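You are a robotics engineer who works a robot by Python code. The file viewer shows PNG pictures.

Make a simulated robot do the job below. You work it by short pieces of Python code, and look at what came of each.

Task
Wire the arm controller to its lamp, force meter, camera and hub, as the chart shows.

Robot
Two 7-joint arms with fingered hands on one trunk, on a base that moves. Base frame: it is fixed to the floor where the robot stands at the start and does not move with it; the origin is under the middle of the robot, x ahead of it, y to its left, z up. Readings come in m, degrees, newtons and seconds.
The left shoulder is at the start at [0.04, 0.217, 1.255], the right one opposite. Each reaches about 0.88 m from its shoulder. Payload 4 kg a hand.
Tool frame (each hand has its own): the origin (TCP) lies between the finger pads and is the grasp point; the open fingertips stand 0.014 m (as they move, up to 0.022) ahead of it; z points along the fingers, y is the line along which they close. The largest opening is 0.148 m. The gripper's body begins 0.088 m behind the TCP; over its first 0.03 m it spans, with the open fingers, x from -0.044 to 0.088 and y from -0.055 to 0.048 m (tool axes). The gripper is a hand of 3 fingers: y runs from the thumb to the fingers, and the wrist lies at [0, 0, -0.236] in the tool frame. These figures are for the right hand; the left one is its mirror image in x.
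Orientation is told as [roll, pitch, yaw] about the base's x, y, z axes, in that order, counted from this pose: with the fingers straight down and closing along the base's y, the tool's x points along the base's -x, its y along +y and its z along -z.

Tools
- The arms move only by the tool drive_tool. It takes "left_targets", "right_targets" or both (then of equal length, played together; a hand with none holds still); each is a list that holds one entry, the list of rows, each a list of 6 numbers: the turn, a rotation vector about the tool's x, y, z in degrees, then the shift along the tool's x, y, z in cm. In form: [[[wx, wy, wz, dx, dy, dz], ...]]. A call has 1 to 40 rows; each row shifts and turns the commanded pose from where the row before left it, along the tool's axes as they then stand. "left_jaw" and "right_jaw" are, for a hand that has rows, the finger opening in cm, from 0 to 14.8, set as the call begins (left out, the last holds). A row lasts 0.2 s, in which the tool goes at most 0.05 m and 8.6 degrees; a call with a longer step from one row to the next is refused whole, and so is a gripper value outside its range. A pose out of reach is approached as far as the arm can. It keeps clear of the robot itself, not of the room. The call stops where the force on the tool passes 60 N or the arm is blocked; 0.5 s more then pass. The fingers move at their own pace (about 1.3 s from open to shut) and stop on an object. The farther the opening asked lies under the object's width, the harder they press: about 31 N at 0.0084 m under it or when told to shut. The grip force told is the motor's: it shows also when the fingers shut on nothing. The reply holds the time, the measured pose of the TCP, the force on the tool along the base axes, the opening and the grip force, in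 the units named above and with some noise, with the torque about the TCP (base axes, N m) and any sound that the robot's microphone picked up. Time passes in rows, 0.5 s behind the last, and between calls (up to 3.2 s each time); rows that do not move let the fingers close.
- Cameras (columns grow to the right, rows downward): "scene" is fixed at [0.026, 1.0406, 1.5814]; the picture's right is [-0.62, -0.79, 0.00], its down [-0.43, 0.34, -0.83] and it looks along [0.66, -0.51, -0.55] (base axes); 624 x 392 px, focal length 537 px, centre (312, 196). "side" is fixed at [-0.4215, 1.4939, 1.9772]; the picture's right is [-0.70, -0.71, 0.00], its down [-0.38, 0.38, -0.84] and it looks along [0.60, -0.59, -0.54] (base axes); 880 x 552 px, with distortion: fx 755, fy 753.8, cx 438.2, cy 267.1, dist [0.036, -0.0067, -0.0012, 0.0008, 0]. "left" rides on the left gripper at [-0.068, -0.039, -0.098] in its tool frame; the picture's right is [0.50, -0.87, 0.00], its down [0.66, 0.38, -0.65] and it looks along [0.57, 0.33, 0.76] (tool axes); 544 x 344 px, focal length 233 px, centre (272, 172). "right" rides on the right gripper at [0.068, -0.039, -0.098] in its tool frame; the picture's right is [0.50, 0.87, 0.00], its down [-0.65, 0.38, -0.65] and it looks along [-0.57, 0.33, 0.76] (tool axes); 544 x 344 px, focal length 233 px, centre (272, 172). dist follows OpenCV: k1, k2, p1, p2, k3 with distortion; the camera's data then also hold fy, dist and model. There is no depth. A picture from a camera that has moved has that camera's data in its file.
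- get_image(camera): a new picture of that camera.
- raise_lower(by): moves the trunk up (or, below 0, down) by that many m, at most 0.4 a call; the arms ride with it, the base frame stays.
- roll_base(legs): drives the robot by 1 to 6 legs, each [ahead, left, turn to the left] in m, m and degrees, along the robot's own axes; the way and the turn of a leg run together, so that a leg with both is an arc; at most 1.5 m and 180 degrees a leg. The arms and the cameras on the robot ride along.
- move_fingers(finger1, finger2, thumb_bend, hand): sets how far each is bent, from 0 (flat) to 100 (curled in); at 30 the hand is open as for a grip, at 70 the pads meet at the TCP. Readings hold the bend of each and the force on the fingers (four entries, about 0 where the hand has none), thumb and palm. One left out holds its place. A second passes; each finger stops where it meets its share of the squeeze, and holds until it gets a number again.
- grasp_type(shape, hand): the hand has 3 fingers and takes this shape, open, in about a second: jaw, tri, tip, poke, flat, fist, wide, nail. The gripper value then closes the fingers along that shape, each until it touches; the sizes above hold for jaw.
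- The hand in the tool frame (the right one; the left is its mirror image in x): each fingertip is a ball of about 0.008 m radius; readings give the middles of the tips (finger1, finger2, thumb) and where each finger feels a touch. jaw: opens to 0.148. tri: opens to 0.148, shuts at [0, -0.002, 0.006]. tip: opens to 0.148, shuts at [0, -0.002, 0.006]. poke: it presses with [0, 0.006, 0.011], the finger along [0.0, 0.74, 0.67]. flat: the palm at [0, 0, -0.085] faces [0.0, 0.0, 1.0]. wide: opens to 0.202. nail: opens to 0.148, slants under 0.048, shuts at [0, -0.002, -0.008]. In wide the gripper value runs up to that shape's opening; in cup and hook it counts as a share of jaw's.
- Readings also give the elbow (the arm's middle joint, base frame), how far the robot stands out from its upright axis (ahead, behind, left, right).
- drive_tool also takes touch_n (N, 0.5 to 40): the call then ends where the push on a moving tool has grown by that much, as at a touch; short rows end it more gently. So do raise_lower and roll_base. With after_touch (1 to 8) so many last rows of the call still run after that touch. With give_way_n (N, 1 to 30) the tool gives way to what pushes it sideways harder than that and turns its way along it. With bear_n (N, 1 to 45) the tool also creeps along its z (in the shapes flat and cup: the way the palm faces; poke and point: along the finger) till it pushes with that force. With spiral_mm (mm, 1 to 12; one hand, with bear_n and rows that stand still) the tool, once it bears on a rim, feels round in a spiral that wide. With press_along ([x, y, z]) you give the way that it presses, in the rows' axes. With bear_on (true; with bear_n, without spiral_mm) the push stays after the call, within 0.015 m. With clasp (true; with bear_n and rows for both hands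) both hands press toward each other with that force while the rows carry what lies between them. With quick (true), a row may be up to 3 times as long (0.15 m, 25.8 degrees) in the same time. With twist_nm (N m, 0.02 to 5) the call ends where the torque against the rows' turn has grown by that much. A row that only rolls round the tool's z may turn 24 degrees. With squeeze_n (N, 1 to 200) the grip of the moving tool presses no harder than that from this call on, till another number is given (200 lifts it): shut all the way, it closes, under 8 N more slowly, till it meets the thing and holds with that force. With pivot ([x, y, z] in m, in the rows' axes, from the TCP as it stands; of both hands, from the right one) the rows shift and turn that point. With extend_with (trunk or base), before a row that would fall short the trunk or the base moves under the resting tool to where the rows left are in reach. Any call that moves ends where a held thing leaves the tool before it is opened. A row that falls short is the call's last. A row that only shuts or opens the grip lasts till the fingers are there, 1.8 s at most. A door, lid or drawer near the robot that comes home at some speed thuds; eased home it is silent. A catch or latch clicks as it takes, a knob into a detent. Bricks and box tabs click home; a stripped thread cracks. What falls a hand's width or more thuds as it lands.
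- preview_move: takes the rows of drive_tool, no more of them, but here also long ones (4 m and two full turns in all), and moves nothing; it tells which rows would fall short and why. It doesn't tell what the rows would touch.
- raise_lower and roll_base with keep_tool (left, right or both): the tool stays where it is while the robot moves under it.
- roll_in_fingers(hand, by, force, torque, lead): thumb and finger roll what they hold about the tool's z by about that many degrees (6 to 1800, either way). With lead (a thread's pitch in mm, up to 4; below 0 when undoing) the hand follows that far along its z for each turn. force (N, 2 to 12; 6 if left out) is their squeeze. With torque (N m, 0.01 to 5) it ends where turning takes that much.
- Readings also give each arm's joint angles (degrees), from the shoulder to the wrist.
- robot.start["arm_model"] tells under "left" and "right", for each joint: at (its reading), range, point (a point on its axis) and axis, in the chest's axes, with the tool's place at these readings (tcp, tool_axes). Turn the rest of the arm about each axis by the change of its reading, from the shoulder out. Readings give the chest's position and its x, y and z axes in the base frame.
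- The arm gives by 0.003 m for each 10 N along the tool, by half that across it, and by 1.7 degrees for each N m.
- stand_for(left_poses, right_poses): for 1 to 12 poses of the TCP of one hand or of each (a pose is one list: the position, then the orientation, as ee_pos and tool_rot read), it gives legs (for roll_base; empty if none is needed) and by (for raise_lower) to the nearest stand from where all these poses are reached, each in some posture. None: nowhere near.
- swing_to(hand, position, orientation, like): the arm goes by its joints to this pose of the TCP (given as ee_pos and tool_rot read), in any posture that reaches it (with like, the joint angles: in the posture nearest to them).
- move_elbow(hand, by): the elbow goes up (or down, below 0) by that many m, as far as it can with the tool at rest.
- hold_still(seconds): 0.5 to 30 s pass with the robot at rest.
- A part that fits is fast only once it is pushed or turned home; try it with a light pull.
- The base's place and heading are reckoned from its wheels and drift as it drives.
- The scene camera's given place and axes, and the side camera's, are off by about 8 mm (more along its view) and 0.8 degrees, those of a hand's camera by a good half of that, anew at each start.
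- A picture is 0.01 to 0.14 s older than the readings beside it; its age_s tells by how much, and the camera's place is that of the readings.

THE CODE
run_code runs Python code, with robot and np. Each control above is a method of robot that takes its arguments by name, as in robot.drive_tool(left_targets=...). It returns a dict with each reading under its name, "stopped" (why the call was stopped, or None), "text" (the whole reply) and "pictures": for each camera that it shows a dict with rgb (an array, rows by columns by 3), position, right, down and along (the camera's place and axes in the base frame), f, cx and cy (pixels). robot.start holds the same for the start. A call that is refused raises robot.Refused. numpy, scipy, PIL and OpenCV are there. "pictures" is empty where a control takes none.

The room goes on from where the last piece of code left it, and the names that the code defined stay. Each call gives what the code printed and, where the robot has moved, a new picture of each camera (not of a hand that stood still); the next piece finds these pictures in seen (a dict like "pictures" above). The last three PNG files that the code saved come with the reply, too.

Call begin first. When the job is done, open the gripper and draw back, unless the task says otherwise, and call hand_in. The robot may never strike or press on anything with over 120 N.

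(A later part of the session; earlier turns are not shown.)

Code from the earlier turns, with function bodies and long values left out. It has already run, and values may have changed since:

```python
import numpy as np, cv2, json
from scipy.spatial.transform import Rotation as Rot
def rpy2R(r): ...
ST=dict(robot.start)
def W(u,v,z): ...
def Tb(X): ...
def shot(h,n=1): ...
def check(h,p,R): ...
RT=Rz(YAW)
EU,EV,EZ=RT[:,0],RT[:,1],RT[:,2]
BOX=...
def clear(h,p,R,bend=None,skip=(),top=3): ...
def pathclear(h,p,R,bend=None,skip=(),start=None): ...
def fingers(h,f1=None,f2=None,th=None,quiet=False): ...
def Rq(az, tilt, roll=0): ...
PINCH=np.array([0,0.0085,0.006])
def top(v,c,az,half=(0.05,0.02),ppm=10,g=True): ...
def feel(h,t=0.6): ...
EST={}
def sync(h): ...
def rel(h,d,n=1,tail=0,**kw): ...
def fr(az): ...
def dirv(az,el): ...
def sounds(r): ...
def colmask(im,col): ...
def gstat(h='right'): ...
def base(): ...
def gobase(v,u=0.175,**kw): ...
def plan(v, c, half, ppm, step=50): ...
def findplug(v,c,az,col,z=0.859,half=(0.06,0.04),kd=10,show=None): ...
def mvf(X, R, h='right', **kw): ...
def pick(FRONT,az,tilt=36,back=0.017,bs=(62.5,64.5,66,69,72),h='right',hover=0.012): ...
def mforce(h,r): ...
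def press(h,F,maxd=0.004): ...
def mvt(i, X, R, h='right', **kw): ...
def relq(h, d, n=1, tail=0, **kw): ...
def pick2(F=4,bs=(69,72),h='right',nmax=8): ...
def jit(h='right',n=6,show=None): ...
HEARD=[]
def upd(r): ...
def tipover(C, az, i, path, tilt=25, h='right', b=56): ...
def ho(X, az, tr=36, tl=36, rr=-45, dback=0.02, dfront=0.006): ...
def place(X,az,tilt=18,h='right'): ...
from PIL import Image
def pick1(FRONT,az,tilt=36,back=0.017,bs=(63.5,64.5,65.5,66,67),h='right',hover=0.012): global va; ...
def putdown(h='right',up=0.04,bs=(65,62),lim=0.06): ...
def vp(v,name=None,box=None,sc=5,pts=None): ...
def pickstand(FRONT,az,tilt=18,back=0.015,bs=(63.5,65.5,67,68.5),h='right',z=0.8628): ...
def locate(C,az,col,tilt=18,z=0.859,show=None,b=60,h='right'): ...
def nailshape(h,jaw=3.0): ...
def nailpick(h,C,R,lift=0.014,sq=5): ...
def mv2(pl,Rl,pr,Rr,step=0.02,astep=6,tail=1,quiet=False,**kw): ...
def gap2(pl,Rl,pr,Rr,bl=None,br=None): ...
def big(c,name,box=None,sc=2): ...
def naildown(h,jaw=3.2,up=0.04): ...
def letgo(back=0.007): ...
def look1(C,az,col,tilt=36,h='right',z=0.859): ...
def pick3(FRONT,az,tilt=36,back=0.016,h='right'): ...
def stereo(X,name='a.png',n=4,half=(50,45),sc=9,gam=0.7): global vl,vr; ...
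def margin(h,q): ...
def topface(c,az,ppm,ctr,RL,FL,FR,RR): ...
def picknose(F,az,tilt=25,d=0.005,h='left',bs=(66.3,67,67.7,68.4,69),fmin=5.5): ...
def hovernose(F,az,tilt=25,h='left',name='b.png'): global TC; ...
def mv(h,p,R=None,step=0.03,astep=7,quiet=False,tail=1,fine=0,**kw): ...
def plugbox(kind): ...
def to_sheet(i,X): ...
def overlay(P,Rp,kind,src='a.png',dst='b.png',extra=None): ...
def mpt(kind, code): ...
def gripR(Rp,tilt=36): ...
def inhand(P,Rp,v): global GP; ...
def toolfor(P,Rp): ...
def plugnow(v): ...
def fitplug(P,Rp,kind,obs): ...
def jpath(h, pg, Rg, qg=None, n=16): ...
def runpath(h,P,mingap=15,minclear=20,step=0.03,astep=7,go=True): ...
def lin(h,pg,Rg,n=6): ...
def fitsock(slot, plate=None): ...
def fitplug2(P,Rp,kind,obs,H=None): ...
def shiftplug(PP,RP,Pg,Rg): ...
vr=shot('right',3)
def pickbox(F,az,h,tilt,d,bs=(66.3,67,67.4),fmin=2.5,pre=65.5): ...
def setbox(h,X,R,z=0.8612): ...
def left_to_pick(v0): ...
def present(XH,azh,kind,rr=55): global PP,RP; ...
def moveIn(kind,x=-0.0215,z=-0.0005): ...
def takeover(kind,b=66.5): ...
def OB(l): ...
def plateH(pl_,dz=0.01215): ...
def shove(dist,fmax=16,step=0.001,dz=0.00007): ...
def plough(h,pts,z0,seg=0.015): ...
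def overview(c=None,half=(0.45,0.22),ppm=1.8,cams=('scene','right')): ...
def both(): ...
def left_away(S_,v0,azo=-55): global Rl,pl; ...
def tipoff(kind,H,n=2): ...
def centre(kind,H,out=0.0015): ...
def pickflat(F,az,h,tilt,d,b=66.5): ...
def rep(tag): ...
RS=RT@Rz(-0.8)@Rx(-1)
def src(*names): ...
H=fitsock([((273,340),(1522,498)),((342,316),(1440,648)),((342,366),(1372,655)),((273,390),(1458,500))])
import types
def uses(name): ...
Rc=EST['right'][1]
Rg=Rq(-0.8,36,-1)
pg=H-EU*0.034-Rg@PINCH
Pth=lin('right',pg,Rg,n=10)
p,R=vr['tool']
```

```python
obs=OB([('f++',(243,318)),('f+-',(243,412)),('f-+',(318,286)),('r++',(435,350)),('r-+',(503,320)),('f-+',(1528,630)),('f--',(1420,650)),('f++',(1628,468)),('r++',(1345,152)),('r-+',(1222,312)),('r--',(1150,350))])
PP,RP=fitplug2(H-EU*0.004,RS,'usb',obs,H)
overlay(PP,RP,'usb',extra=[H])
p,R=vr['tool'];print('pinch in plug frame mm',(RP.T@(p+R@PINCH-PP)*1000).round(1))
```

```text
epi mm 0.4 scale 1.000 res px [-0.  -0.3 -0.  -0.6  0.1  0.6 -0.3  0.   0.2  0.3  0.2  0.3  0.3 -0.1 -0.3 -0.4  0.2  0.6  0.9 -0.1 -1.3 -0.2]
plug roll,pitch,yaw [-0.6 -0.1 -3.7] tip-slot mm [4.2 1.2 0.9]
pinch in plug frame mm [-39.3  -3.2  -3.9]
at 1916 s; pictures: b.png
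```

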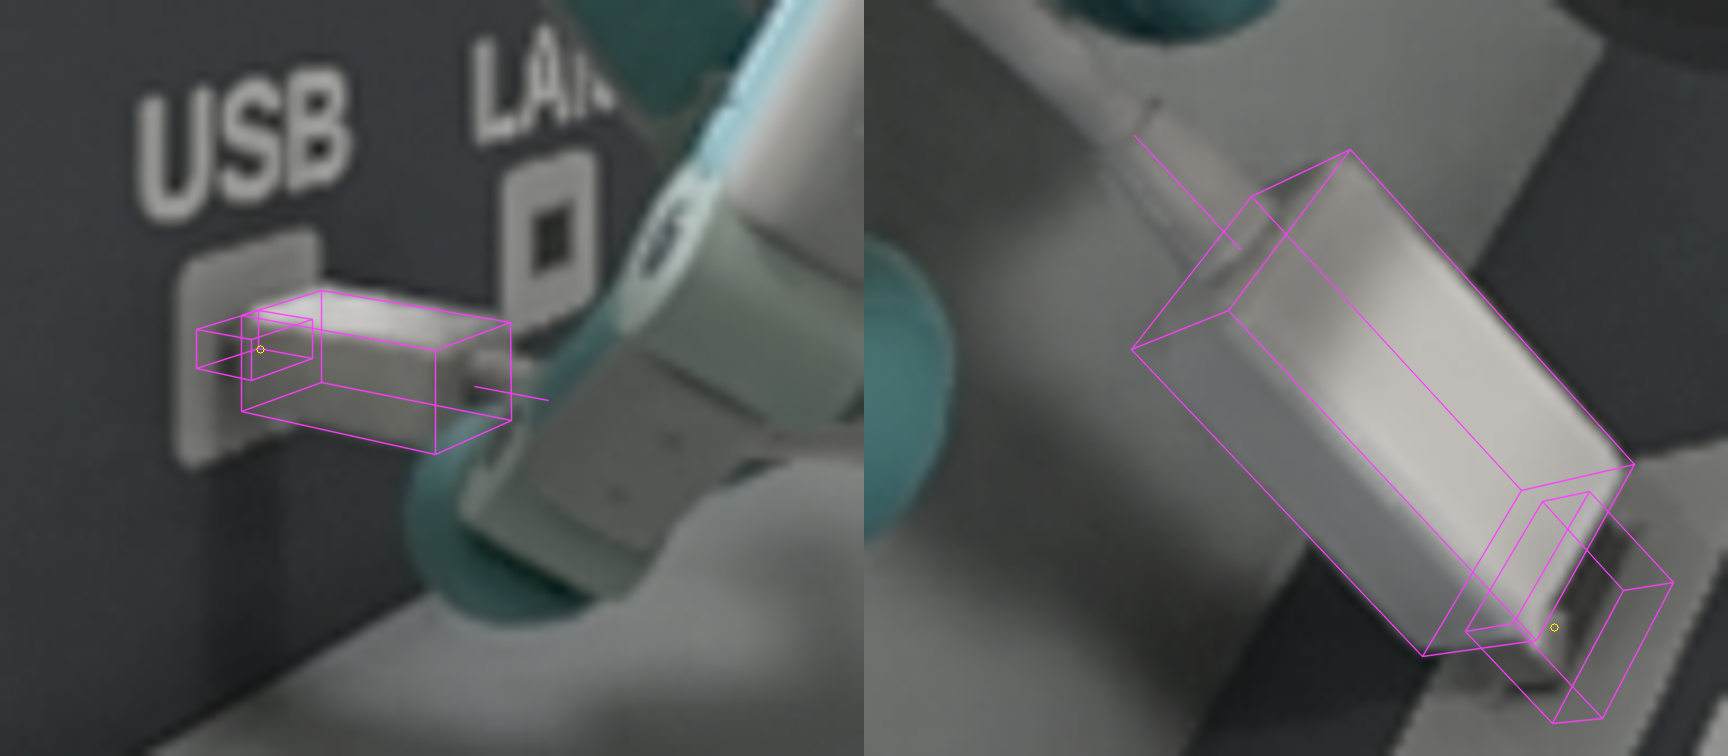

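```python
rel('right',W(0.0005,0.0017,0.0008),2,tail=2)
for b in (67,70,75):
    fingers('right',b,b,quiet=True);print(b,feel('right').round(1),end='');gstat()
stereo(H-EU*0.025,half=(48,42),sc=9)
p,R=vr['tool'];print('pinch-H',Tb(p+R@PINCH-H))
```

```text
67 [-0.2  0.1 -0.1]  ff [0.0, 0.0] tips [[11.8, 6.7, 6.4], [-11.9, 6.9, 5.5]] 
70 [-3.9 -0.2 -0.1]  ff [7.6, 7.4] tips [[8.7, 4.1, 7.3], [-8.0, 4.0, 7.5]] contact dz mm [0.6 1.1]
75 [-2.9  0.3 -0. ]  ff [5.5, 5.3] tips [[8.4, 2.0, 5.3], [-8.7, 3.1, 5.0]] contact dz mm [-0.1  0.9]
pinch-H [-0.0452  0.0022 -0.0024]
at 1922 s; pictures: scene, side, a.png
```

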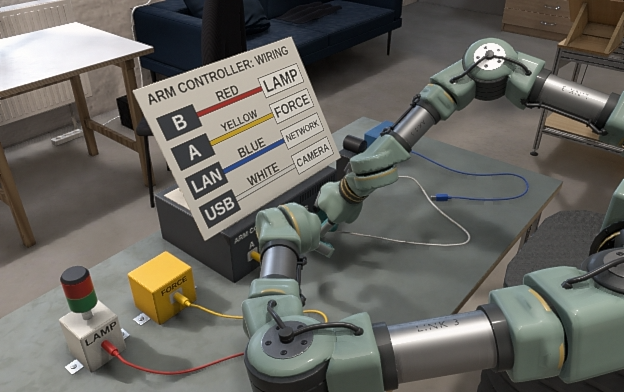

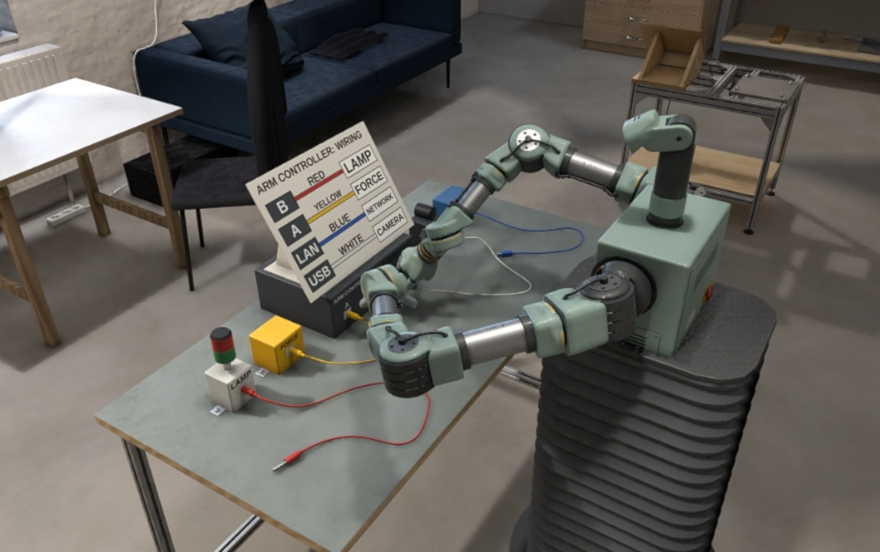

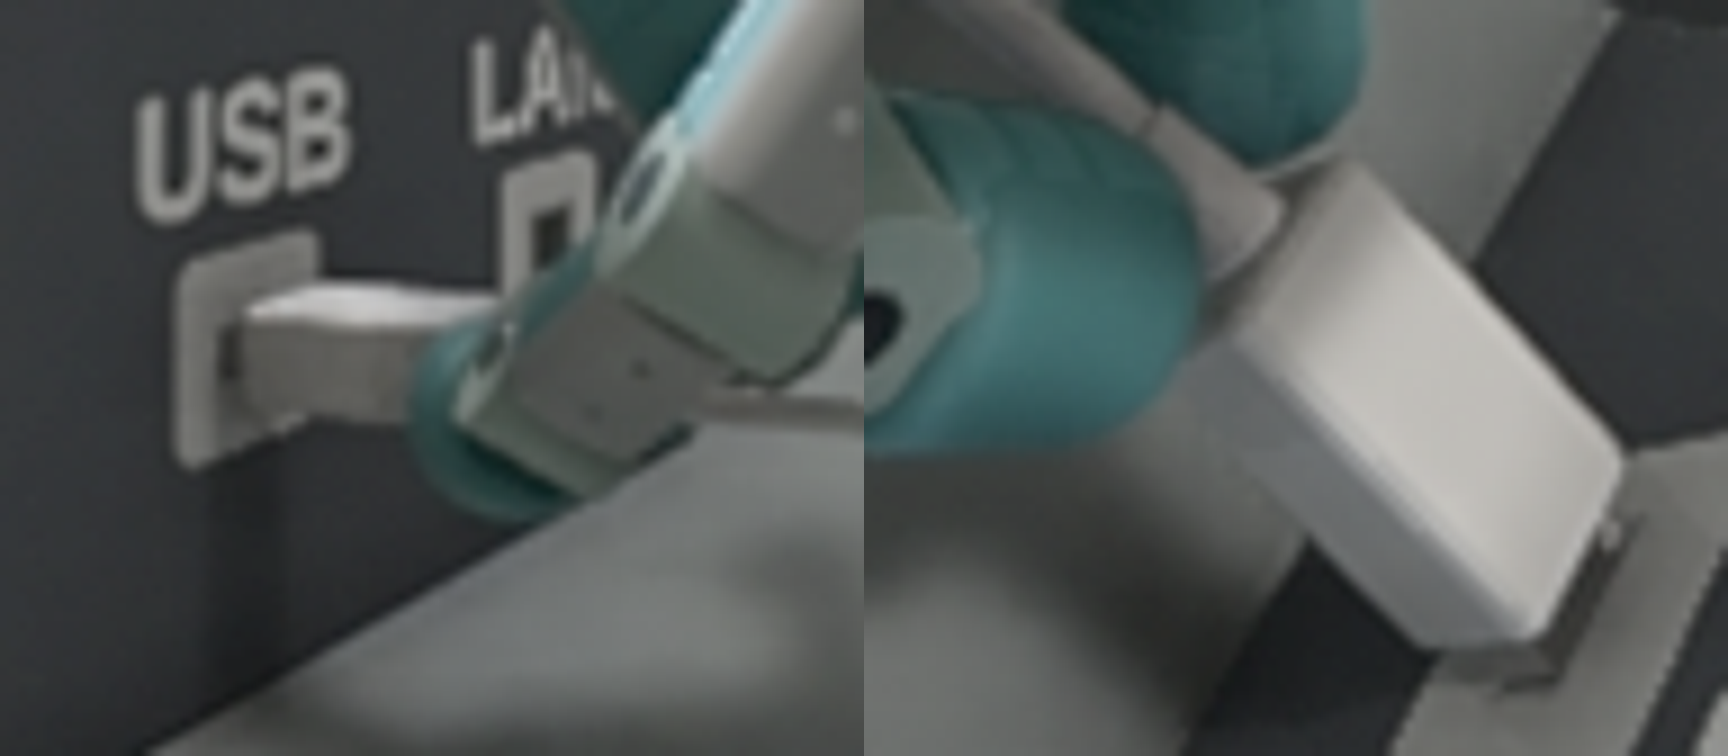

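```python
rel('right',W(0.0005,-0.0005,-0.0015),2,tail=2);print(feel('right').round(1))
r=rel('right',W(0.021,0,0.0012),15,touch_n=17)
print(r['stopped'],sounds(r),feel('right').round(1));gstat()
stereo(H-EU*0.020,half=(48,42),sc=9)
p,R=vr['tool'];print('pinch-H',Tb(p+R@PINCH-H))
```

```text
[-3.2 -0.   0.2]
** heard: snap
None ['heard: snap'] [-20.1  -1.3   1.9]
  ff [13.9, 11.0] tips [[8.6, 10.5, 6.0], [-8.1, 9.5, 6.3]] contact dz mm [0.7 0.8]
pinch-H [-0.0308  0.0022 -0.0025]
at 1927 s; pictures: scene, right, side, a.png
```

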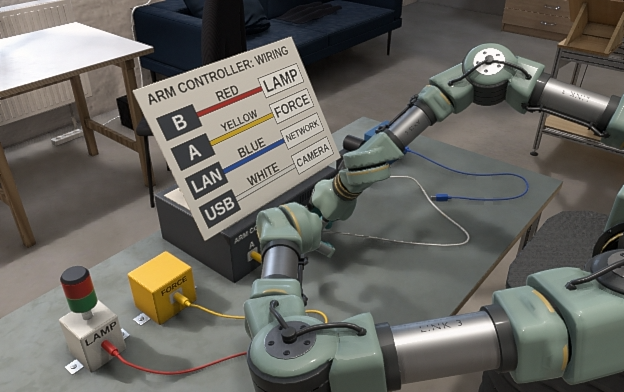

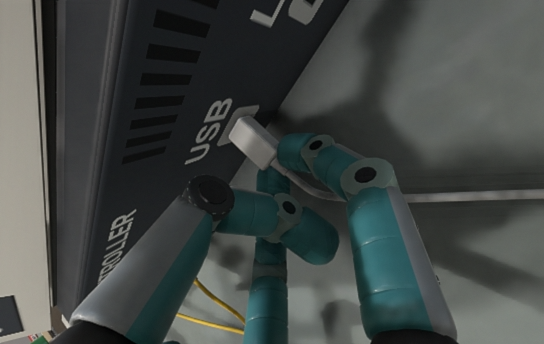

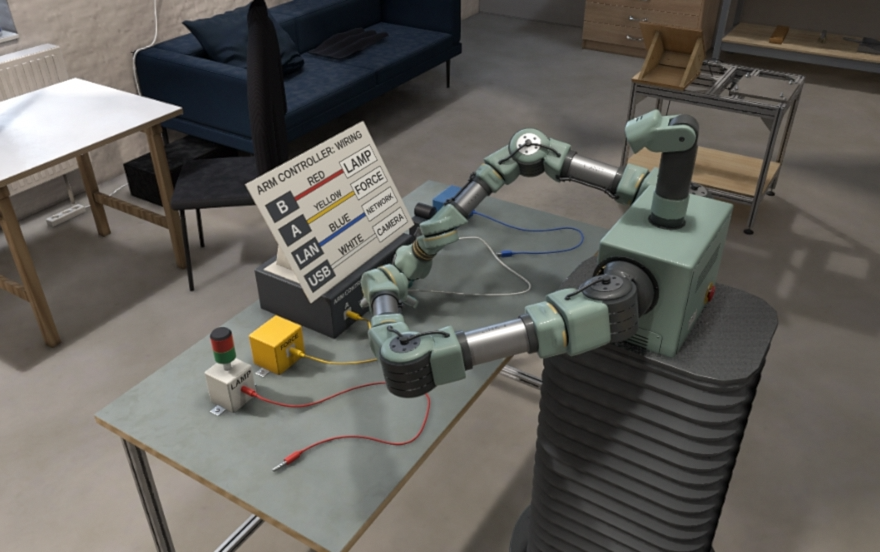

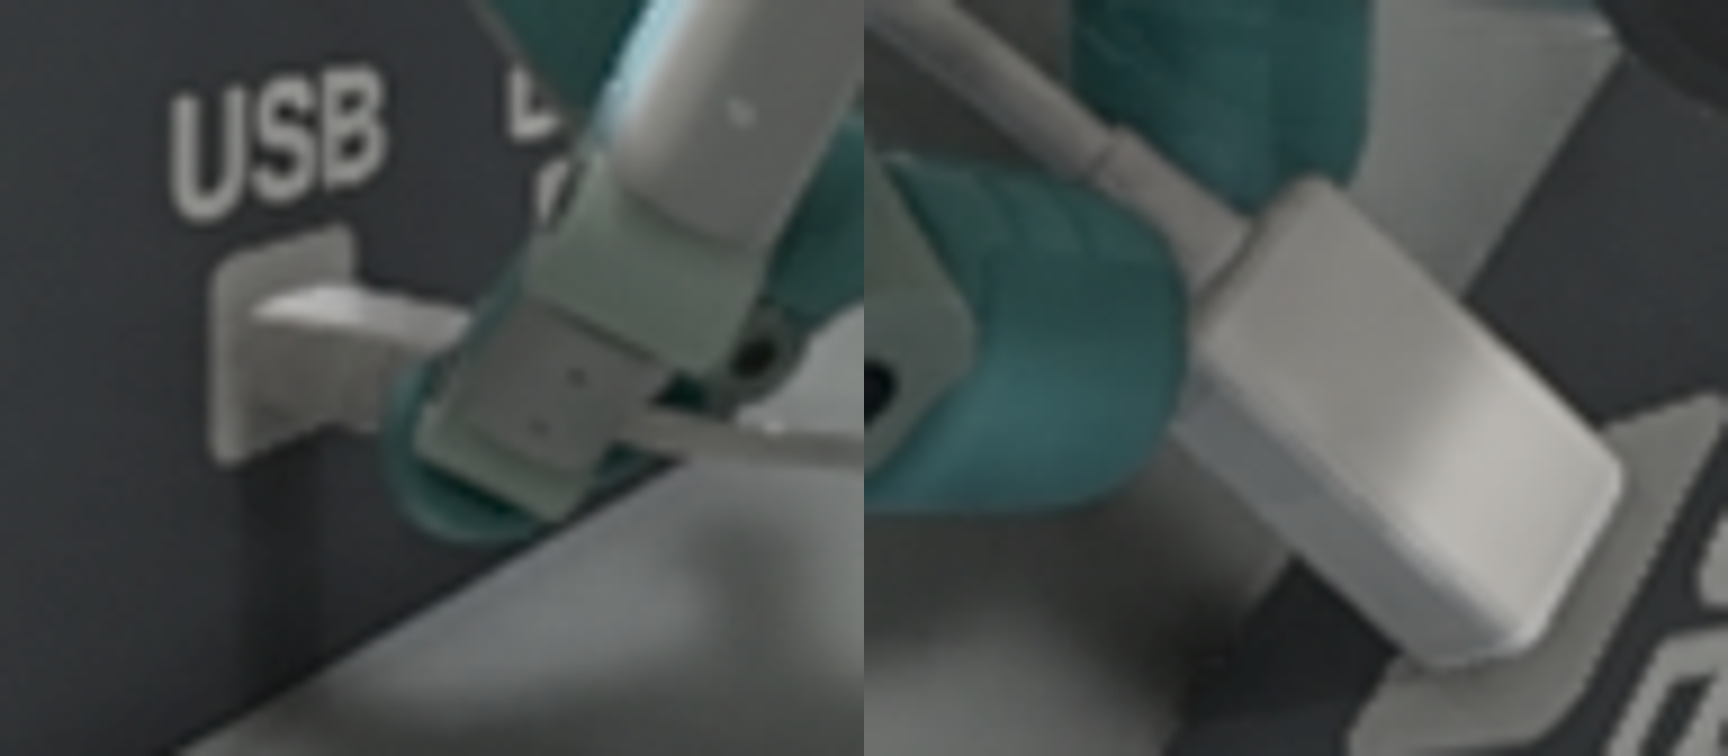

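```python
letgo(0.007)
HU=H.copy();vU=Tb(H)[1]
BOX['plugU']=[(0.85,0.9),(vU-0.013,vU+0.013),(0.85,0.906)]
stereo(H-EU*0.020,half=(70,55),sc=6)
print(HEARD)
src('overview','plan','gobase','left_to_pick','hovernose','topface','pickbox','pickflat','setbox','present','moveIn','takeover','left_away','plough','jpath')
```

```text
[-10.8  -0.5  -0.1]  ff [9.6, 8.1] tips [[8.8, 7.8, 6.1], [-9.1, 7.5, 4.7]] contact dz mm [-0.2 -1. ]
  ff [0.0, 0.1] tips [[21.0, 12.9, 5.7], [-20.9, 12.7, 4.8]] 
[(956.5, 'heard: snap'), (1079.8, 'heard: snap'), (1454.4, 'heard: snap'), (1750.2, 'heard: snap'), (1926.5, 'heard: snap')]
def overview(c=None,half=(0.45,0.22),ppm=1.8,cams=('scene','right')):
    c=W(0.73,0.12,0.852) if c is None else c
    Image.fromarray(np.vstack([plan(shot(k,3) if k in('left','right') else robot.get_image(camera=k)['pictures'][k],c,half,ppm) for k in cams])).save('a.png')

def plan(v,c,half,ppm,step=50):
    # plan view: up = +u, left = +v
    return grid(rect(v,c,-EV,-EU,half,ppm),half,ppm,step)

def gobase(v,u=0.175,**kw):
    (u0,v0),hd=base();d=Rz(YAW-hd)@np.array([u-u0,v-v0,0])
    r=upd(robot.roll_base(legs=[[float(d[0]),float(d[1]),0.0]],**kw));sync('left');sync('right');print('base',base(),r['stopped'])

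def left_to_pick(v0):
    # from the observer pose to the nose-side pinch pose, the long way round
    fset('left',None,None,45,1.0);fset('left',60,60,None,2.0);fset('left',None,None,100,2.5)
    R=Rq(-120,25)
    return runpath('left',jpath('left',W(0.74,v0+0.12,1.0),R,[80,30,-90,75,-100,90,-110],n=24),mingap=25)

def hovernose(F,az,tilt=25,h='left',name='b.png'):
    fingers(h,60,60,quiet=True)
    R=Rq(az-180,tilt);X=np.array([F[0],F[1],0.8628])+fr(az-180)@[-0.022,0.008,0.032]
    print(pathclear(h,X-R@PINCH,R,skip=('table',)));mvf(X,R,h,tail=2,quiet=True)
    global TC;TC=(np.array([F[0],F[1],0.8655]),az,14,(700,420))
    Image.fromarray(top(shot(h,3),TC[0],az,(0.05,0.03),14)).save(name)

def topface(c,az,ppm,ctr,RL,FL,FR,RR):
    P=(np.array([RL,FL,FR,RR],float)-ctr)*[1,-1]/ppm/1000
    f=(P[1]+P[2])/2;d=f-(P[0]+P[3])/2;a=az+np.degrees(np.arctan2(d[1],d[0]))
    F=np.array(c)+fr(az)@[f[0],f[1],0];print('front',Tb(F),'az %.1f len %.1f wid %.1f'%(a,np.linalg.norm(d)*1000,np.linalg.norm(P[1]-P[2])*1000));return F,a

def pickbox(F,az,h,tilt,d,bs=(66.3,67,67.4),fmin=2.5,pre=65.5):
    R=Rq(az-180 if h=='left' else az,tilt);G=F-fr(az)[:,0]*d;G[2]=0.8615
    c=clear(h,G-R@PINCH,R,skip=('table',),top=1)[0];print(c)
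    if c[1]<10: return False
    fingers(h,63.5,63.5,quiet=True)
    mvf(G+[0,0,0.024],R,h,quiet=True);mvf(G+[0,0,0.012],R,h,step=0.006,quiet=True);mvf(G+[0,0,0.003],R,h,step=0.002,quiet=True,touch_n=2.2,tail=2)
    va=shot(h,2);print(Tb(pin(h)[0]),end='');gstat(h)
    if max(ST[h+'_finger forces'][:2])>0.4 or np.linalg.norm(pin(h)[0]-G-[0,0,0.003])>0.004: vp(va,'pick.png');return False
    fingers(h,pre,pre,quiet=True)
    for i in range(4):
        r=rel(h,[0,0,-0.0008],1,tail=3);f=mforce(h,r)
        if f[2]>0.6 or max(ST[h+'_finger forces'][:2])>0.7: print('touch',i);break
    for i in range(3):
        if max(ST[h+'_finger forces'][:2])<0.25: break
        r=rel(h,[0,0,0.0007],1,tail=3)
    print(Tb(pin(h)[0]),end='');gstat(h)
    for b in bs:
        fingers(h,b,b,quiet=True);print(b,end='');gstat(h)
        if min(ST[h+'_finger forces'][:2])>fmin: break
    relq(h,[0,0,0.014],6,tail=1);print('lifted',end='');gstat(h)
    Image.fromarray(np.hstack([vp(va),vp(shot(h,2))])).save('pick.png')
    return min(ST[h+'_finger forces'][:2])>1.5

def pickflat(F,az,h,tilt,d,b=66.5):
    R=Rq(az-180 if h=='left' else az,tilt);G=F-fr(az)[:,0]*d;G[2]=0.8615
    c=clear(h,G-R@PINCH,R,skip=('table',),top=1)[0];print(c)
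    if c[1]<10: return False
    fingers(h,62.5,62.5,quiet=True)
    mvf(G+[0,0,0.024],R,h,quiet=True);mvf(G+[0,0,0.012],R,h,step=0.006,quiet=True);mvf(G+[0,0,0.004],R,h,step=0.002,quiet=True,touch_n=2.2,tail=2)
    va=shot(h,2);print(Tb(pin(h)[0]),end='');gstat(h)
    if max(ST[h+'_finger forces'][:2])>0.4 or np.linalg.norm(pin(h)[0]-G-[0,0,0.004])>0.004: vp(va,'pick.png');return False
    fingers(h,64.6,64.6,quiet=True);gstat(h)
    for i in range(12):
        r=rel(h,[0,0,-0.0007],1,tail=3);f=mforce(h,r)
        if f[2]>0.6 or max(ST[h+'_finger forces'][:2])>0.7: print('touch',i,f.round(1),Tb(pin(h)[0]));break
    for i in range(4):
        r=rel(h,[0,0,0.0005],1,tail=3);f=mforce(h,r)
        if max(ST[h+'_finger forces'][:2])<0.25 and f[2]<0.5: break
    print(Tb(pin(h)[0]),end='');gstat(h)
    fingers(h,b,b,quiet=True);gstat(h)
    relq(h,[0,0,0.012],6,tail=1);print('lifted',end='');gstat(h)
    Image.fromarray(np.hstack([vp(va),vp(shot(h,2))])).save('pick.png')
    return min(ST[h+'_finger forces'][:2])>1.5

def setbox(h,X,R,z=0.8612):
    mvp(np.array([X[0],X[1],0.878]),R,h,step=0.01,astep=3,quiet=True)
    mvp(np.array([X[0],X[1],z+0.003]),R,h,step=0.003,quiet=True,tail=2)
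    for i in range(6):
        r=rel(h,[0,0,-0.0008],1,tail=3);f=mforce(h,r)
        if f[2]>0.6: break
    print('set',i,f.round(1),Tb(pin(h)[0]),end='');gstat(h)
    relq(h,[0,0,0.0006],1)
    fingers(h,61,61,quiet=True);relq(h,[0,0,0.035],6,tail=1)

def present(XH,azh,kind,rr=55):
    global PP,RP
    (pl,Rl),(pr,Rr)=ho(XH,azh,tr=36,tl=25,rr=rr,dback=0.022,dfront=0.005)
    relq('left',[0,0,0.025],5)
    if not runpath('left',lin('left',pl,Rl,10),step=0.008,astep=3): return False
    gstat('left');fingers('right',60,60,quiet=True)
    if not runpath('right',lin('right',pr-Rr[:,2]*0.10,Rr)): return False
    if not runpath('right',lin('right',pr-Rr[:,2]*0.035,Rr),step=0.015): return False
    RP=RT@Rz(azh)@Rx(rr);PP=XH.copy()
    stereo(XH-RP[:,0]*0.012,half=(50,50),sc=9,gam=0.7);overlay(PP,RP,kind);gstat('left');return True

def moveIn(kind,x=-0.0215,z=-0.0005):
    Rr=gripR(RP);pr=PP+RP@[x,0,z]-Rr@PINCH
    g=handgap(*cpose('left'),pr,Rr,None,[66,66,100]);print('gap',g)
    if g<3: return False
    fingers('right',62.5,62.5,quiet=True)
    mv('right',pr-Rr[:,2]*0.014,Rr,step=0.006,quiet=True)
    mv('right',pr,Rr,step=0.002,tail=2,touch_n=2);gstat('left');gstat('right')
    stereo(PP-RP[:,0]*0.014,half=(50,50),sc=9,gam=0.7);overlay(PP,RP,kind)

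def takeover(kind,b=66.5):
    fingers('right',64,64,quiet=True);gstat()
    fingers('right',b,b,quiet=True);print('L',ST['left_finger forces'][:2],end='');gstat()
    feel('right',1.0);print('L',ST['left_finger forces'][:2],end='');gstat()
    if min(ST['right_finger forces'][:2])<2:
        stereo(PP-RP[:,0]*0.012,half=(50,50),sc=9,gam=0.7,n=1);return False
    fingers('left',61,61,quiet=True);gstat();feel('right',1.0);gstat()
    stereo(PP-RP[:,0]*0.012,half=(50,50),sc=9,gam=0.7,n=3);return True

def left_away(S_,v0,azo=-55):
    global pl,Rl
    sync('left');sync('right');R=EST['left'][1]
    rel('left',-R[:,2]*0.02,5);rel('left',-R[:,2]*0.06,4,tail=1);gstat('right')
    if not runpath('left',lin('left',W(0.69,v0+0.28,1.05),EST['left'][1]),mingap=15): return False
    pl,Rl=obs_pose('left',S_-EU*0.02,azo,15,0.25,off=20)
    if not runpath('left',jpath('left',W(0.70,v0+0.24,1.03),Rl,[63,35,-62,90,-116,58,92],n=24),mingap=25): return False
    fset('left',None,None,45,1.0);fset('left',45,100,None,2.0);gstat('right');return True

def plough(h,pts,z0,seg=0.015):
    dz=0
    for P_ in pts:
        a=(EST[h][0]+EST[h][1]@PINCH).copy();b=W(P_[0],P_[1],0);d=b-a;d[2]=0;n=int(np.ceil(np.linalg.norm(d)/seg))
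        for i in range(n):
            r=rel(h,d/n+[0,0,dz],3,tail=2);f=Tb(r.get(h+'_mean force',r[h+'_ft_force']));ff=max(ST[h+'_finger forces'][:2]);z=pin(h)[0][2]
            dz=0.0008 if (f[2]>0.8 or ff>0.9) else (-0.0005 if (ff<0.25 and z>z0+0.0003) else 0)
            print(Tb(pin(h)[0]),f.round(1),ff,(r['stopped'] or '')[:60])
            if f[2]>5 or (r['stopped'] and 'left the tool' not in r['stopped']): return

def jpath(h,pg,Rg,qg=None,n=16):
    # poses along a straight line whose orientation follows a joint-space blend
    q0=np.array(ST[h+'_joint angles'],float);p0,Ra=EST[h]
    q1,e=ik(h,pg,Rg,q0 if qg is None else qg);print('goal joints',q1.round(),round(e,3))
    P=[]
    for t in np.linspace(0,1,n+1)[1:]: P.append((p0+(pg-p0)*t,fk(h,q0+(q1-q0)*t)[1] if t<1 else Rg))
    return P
at 1933 s; pictures: scene, right, side, a.png
```

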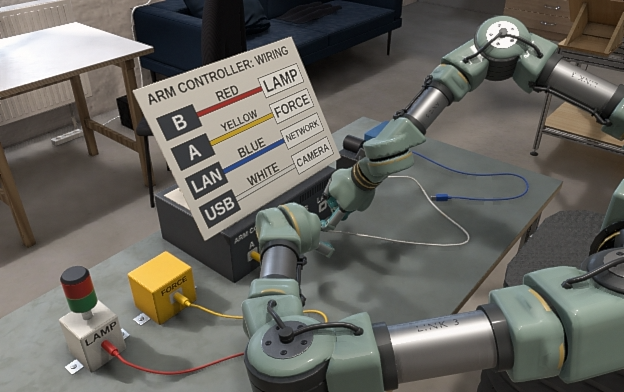

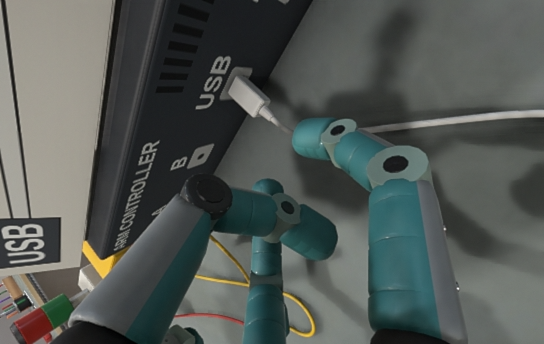

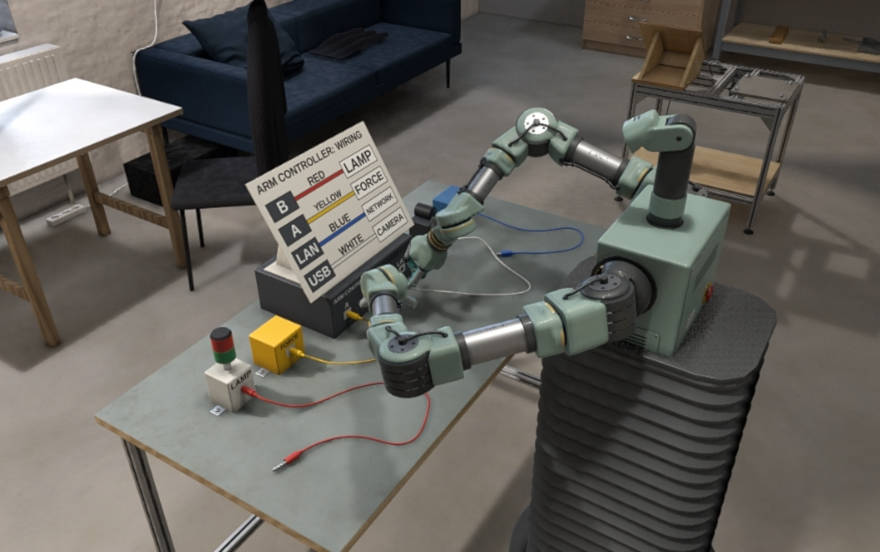

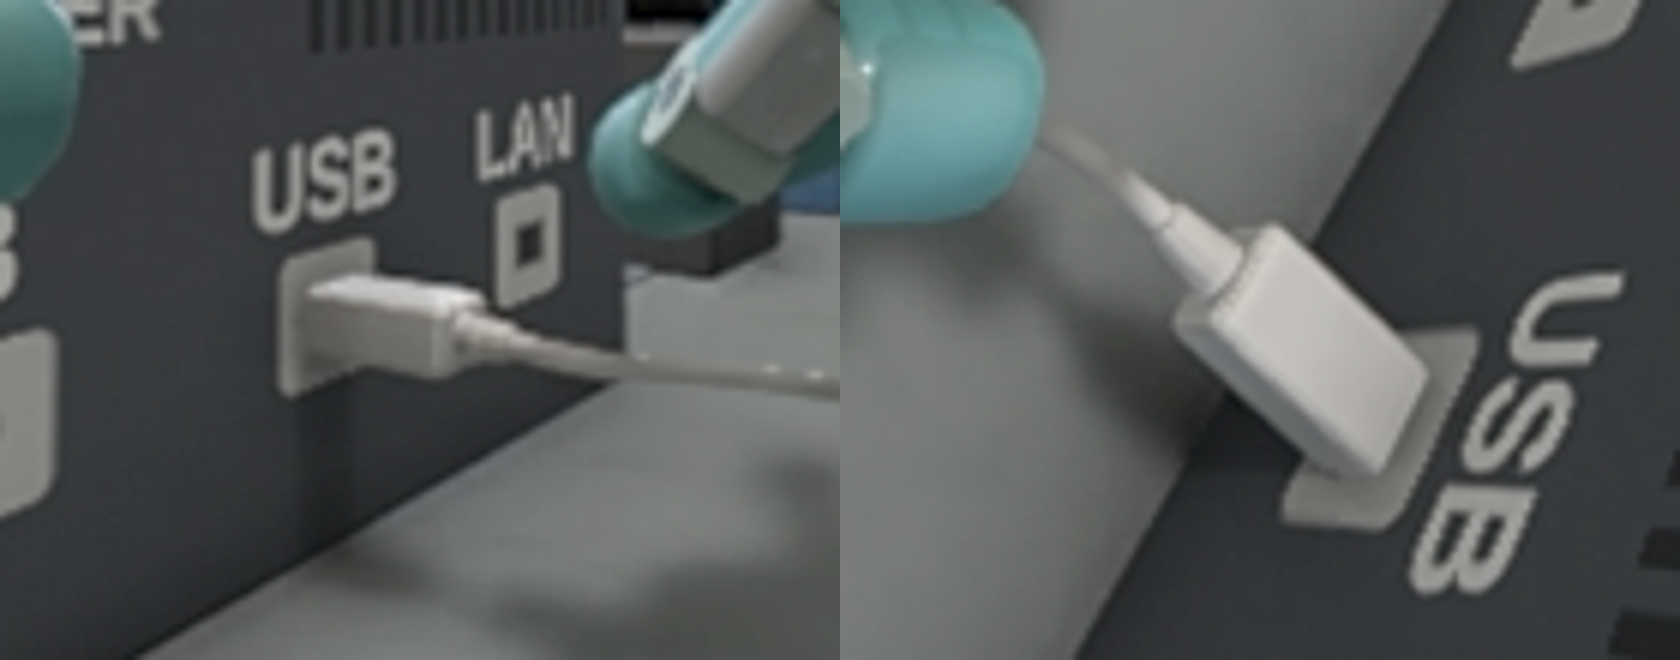

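```python
(bu,bv),hd=base();print(bu,bv,hd)
runpath('left',lin('left',W(0.70,bv+0.24,1.03),EST['left'][1]))
relq('right',W(-0.03,0,0.04),4,tail=1);sync('right')
runpath('right',lin('right',W(0.70,bv-0.22,1.0),Rq(45,30,20)))
overview(W(0.73,0.05,0.852),half=(0.40,0.22),ppm=2.0)
```

```text
0.2131 0.2527 12.4
gap 51 clear ('plugA/th', 35.1) 6 rows; every row is in reach
at [0.7002 0.4904 1.0293] err [ 0.2 -2.3 -0.7] [80.2, 77.6, -80.6, 119.5, -84.3, 45.9, 83.3]
gap 200 clear ('plugU/f2', 97.5) 12 rows; every row is in reach
at [0.6978 0.0313 0.9993] err [-2.2 -1.4 -0.7] [113.7, 59.0, -120.2, 107.9, -72.6, 56.9, -22.2]
at 1939 s; pictures: scene, right, left, side, a.png
```

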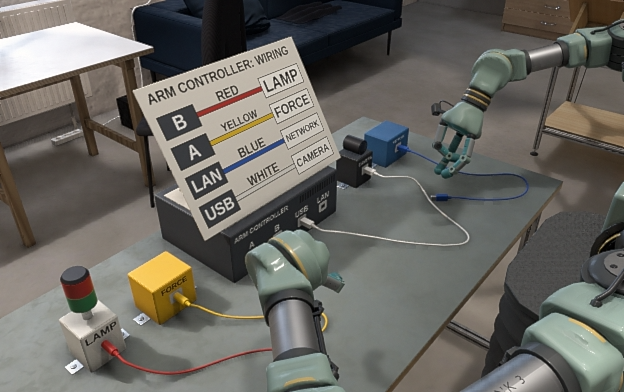

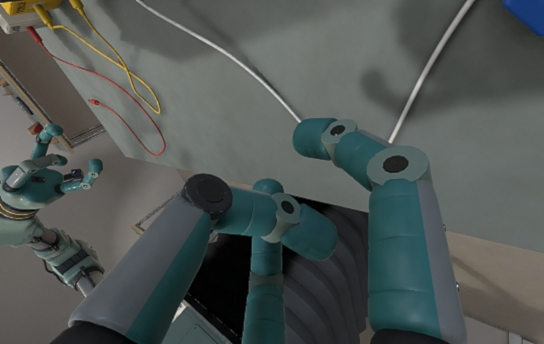

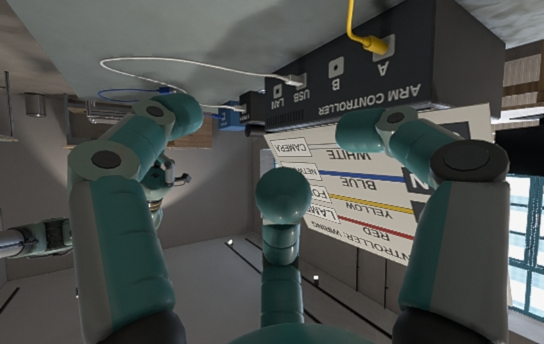

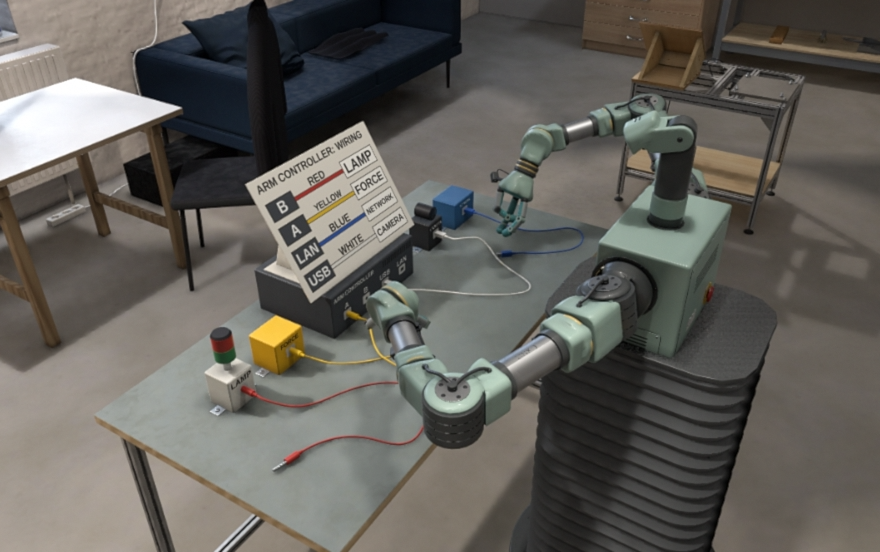

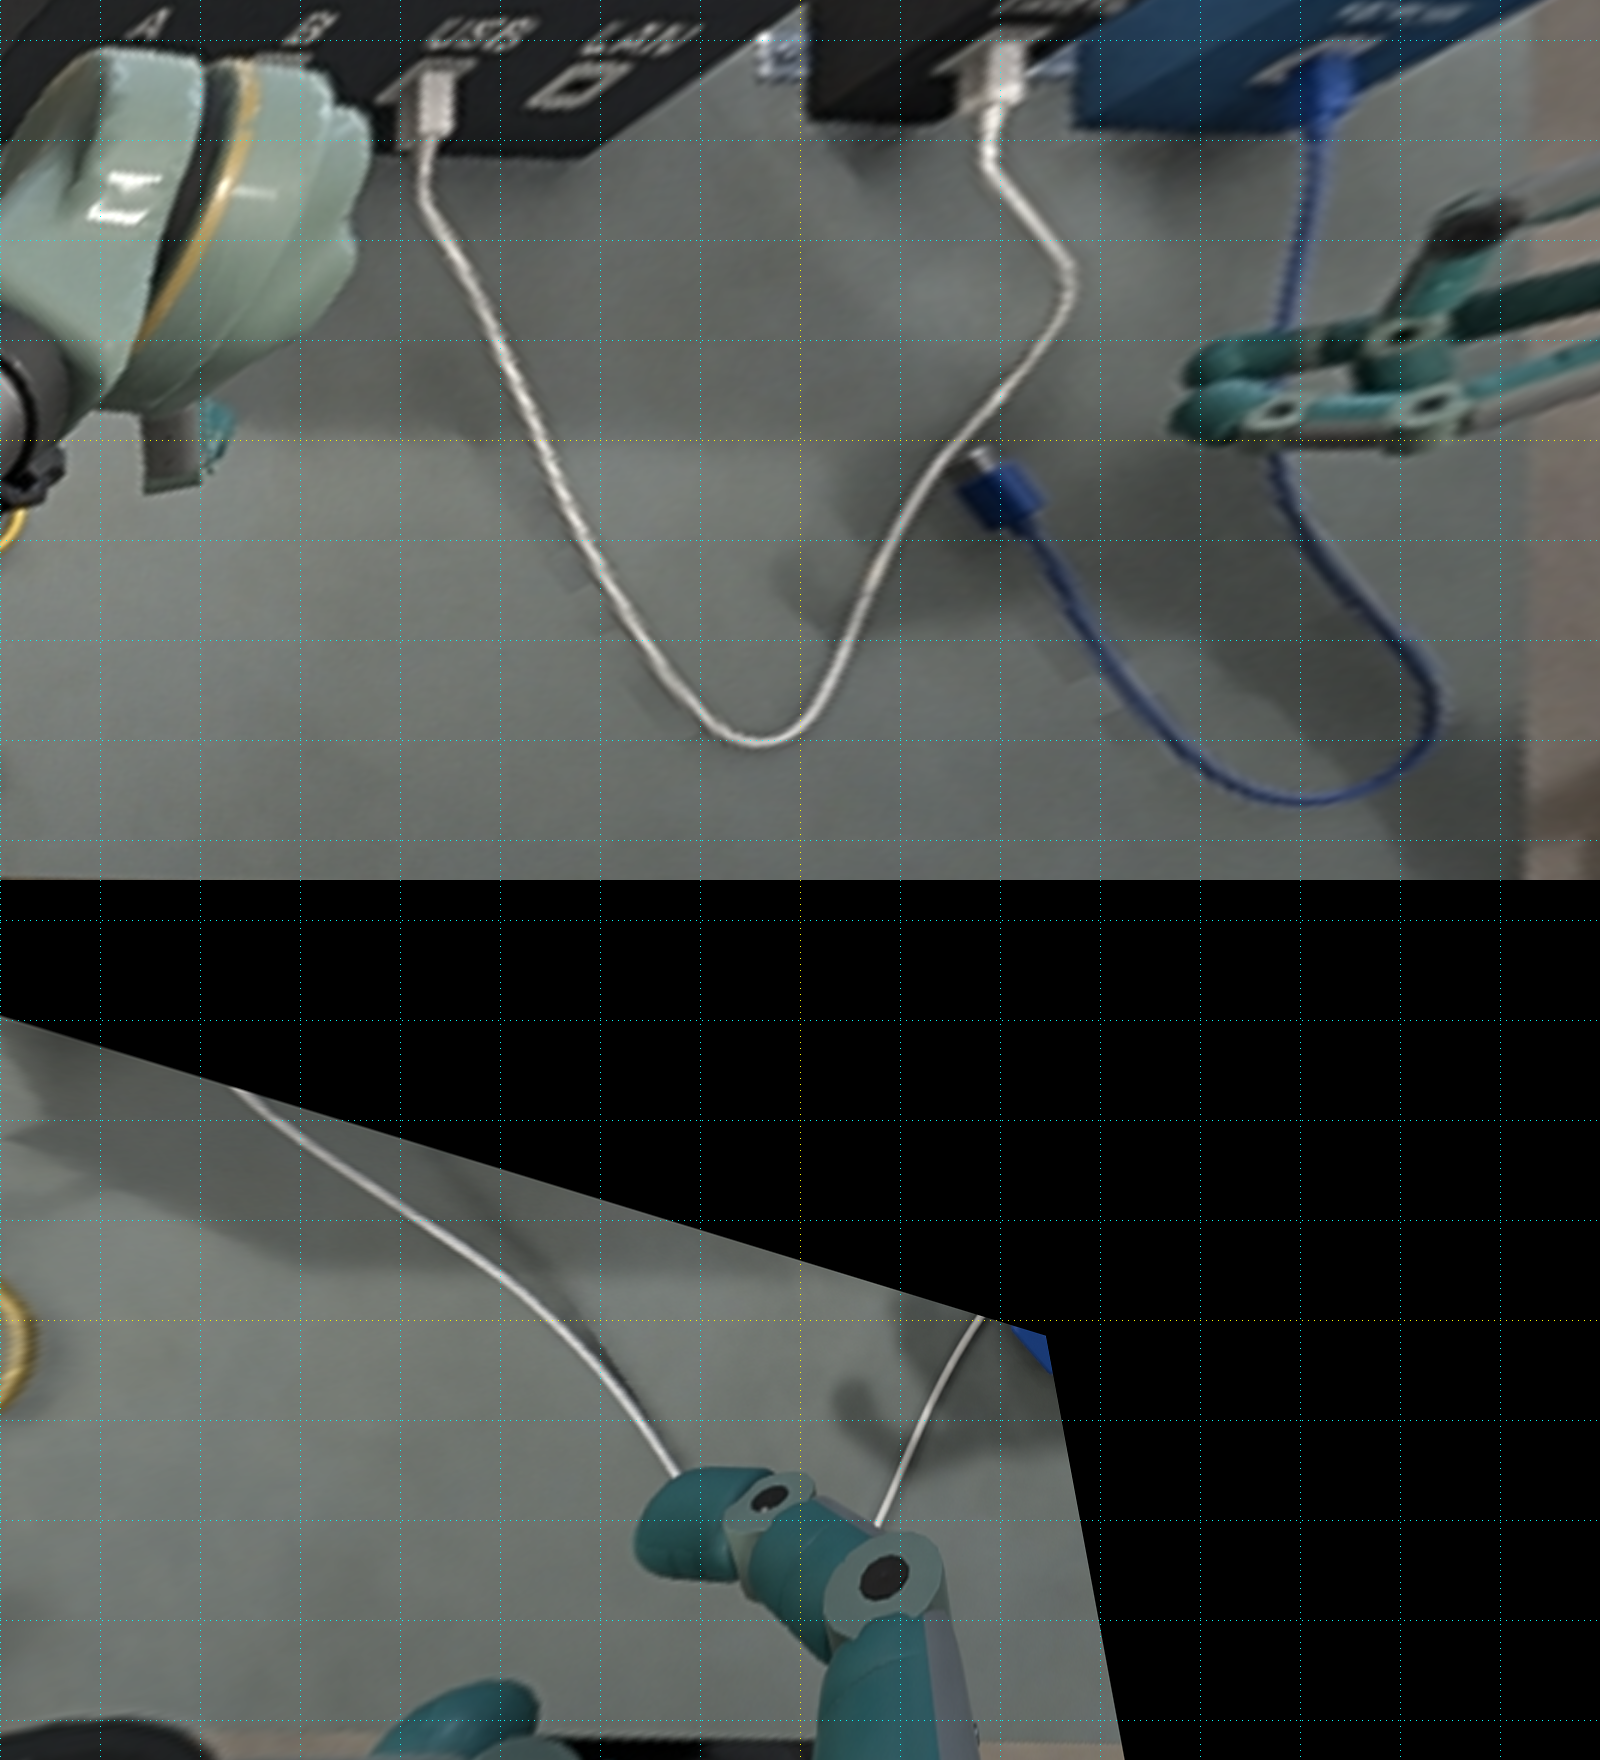

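```python
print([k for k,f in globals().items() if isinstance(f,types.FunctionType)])
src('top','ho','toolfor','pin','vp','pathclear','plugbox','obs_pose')
Fb=W(0.722,-0.052,0.857);azb=42
R=Rq(azb,33);X=Fb+fr(azb)@[-0.030,-0.004,0.036]
print(pathclear('right',X-R@PINCH,R,skip=('table',)),check('right',X-R@PINCH,R))
```

```text
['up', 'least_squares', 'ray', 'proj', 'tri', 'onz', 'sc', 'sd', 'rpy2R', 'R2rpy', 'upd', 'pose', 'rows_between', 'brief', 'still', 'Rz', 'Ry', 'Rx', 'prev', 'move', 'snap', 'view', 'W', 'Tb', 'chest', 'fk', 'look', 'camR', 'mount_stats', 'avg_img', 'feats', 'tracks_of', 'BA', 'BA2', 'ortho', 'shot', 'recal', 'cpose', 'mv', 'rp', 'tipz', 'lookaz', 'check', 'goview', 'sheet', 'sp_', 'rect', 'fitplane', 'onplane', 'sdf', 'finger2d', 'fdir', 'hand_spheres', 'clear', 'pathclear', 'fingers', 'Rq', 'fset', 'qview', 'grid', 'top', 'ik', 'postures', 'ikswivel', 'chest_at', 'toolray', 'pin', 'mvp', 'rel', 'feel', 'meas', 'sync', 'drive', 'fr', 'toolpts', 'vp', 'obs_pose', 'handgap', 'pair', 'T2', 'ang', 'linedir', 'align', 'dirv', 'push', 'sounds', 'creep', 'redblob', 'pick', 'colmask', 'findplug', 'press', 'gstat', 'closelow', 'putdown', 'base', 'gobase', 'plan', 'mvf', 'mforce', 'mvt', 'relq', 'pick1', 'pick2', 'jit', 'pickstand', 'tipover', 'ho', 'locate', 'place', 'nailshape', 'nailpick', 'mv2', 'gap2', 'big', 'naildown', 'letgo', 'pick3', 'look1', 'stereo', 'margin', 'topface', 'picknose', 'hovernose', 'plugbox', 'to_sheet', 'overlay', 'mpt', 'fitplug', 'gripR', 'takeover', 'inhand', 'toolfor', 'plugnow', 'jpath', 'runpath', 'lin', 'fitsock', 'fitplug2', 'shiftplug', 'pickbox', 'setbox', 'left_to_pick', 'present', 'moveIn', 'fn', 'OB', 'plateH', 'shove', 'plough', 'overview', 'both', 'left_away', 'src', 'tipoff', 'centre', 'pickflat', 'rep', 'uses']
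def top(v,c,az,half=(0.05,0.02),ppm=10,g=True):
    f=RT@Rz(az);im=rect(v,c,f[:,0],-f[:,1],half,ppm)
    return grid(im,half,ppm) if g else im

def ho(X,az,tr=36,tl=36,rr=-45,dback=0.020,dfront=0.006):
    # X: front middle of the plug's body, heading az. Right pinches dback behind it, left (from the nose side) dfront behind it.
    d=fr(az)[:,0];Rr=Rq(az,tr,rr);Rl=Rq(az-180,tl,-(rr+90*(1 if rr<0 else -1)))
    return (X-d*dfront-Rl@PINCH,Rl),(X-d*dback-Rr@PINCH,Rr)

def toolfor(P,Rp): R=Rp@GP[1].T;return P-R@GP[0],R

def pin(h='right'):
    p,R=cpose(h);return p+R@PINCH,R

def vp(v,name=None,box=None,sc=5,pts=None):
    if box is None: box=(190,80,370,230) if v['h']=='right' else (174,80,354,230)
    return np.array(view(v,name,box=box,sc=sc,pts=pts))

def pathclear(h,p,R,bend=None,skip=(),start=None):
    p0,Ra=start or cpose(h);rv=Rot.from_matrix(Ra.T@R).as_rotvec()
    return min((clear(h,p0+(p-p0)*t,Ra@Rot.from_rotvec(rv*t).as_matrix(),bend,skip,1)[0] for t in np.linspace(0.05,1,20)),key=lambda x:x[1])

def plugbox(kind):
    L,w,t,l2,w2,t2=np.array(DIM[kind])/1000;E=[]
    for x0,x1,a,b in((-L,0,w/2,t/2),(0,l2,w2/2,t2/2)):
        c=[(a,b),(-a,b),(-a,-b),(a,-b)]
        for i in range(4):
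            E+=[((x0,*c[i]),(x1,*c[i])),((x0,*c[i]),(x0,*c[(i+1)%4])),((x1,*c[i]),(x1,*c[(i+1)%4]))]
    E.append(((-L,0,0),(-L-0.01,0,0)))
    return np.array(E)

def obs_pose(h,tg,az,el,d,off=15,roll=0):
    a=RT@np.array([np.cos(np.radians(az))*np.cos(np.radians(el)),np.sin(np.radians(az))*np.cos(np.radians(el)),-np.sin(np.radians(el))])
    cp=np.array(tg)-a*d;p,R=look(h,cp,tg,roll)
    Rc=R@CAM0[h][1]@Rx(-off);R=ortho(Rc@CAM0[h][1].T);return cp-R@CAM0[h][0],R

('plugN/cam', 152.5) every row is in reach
at 1939 s; pictures: scene, side
```

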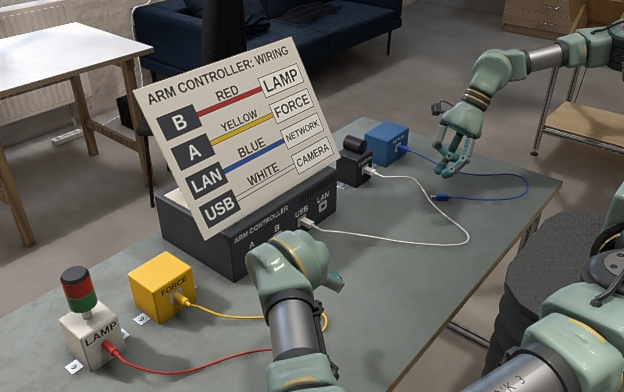

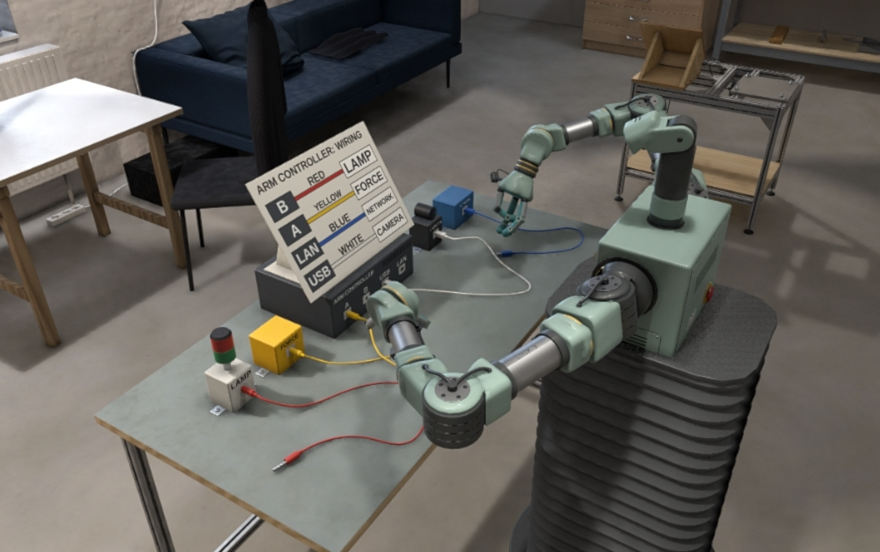

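```python
Fb=W(0.728,-0.058,0.857);azb=45
R=Rq(azb,33);X=Fb+fr(azb)@[-0.034,-0.008,0.040]
fingers('right',60,60,quiet=True)
mvf(X,R,'right',tail=2)
TC=(np.array([Fb[0],Fb[1],0.8655]),azb,14,(700,420))
v_=shot('right',3)
Image.fromarray(top(v_,TC[0],azb,(0.05,0.03),14)).save('b.png')
vp(v_,'a.png',box=(120,30,400,250),sc=4);
```

```text
right t 1942.0 uvz [ 0.712  -0.085   0.9069] F [-0.7 -0.2  0. ] err mm [-0.3  0.   0.2] deg [-0.1  0.1  0.1] stop None
at 1942 s; pictures: scene, right, side, b.png, a.png
```

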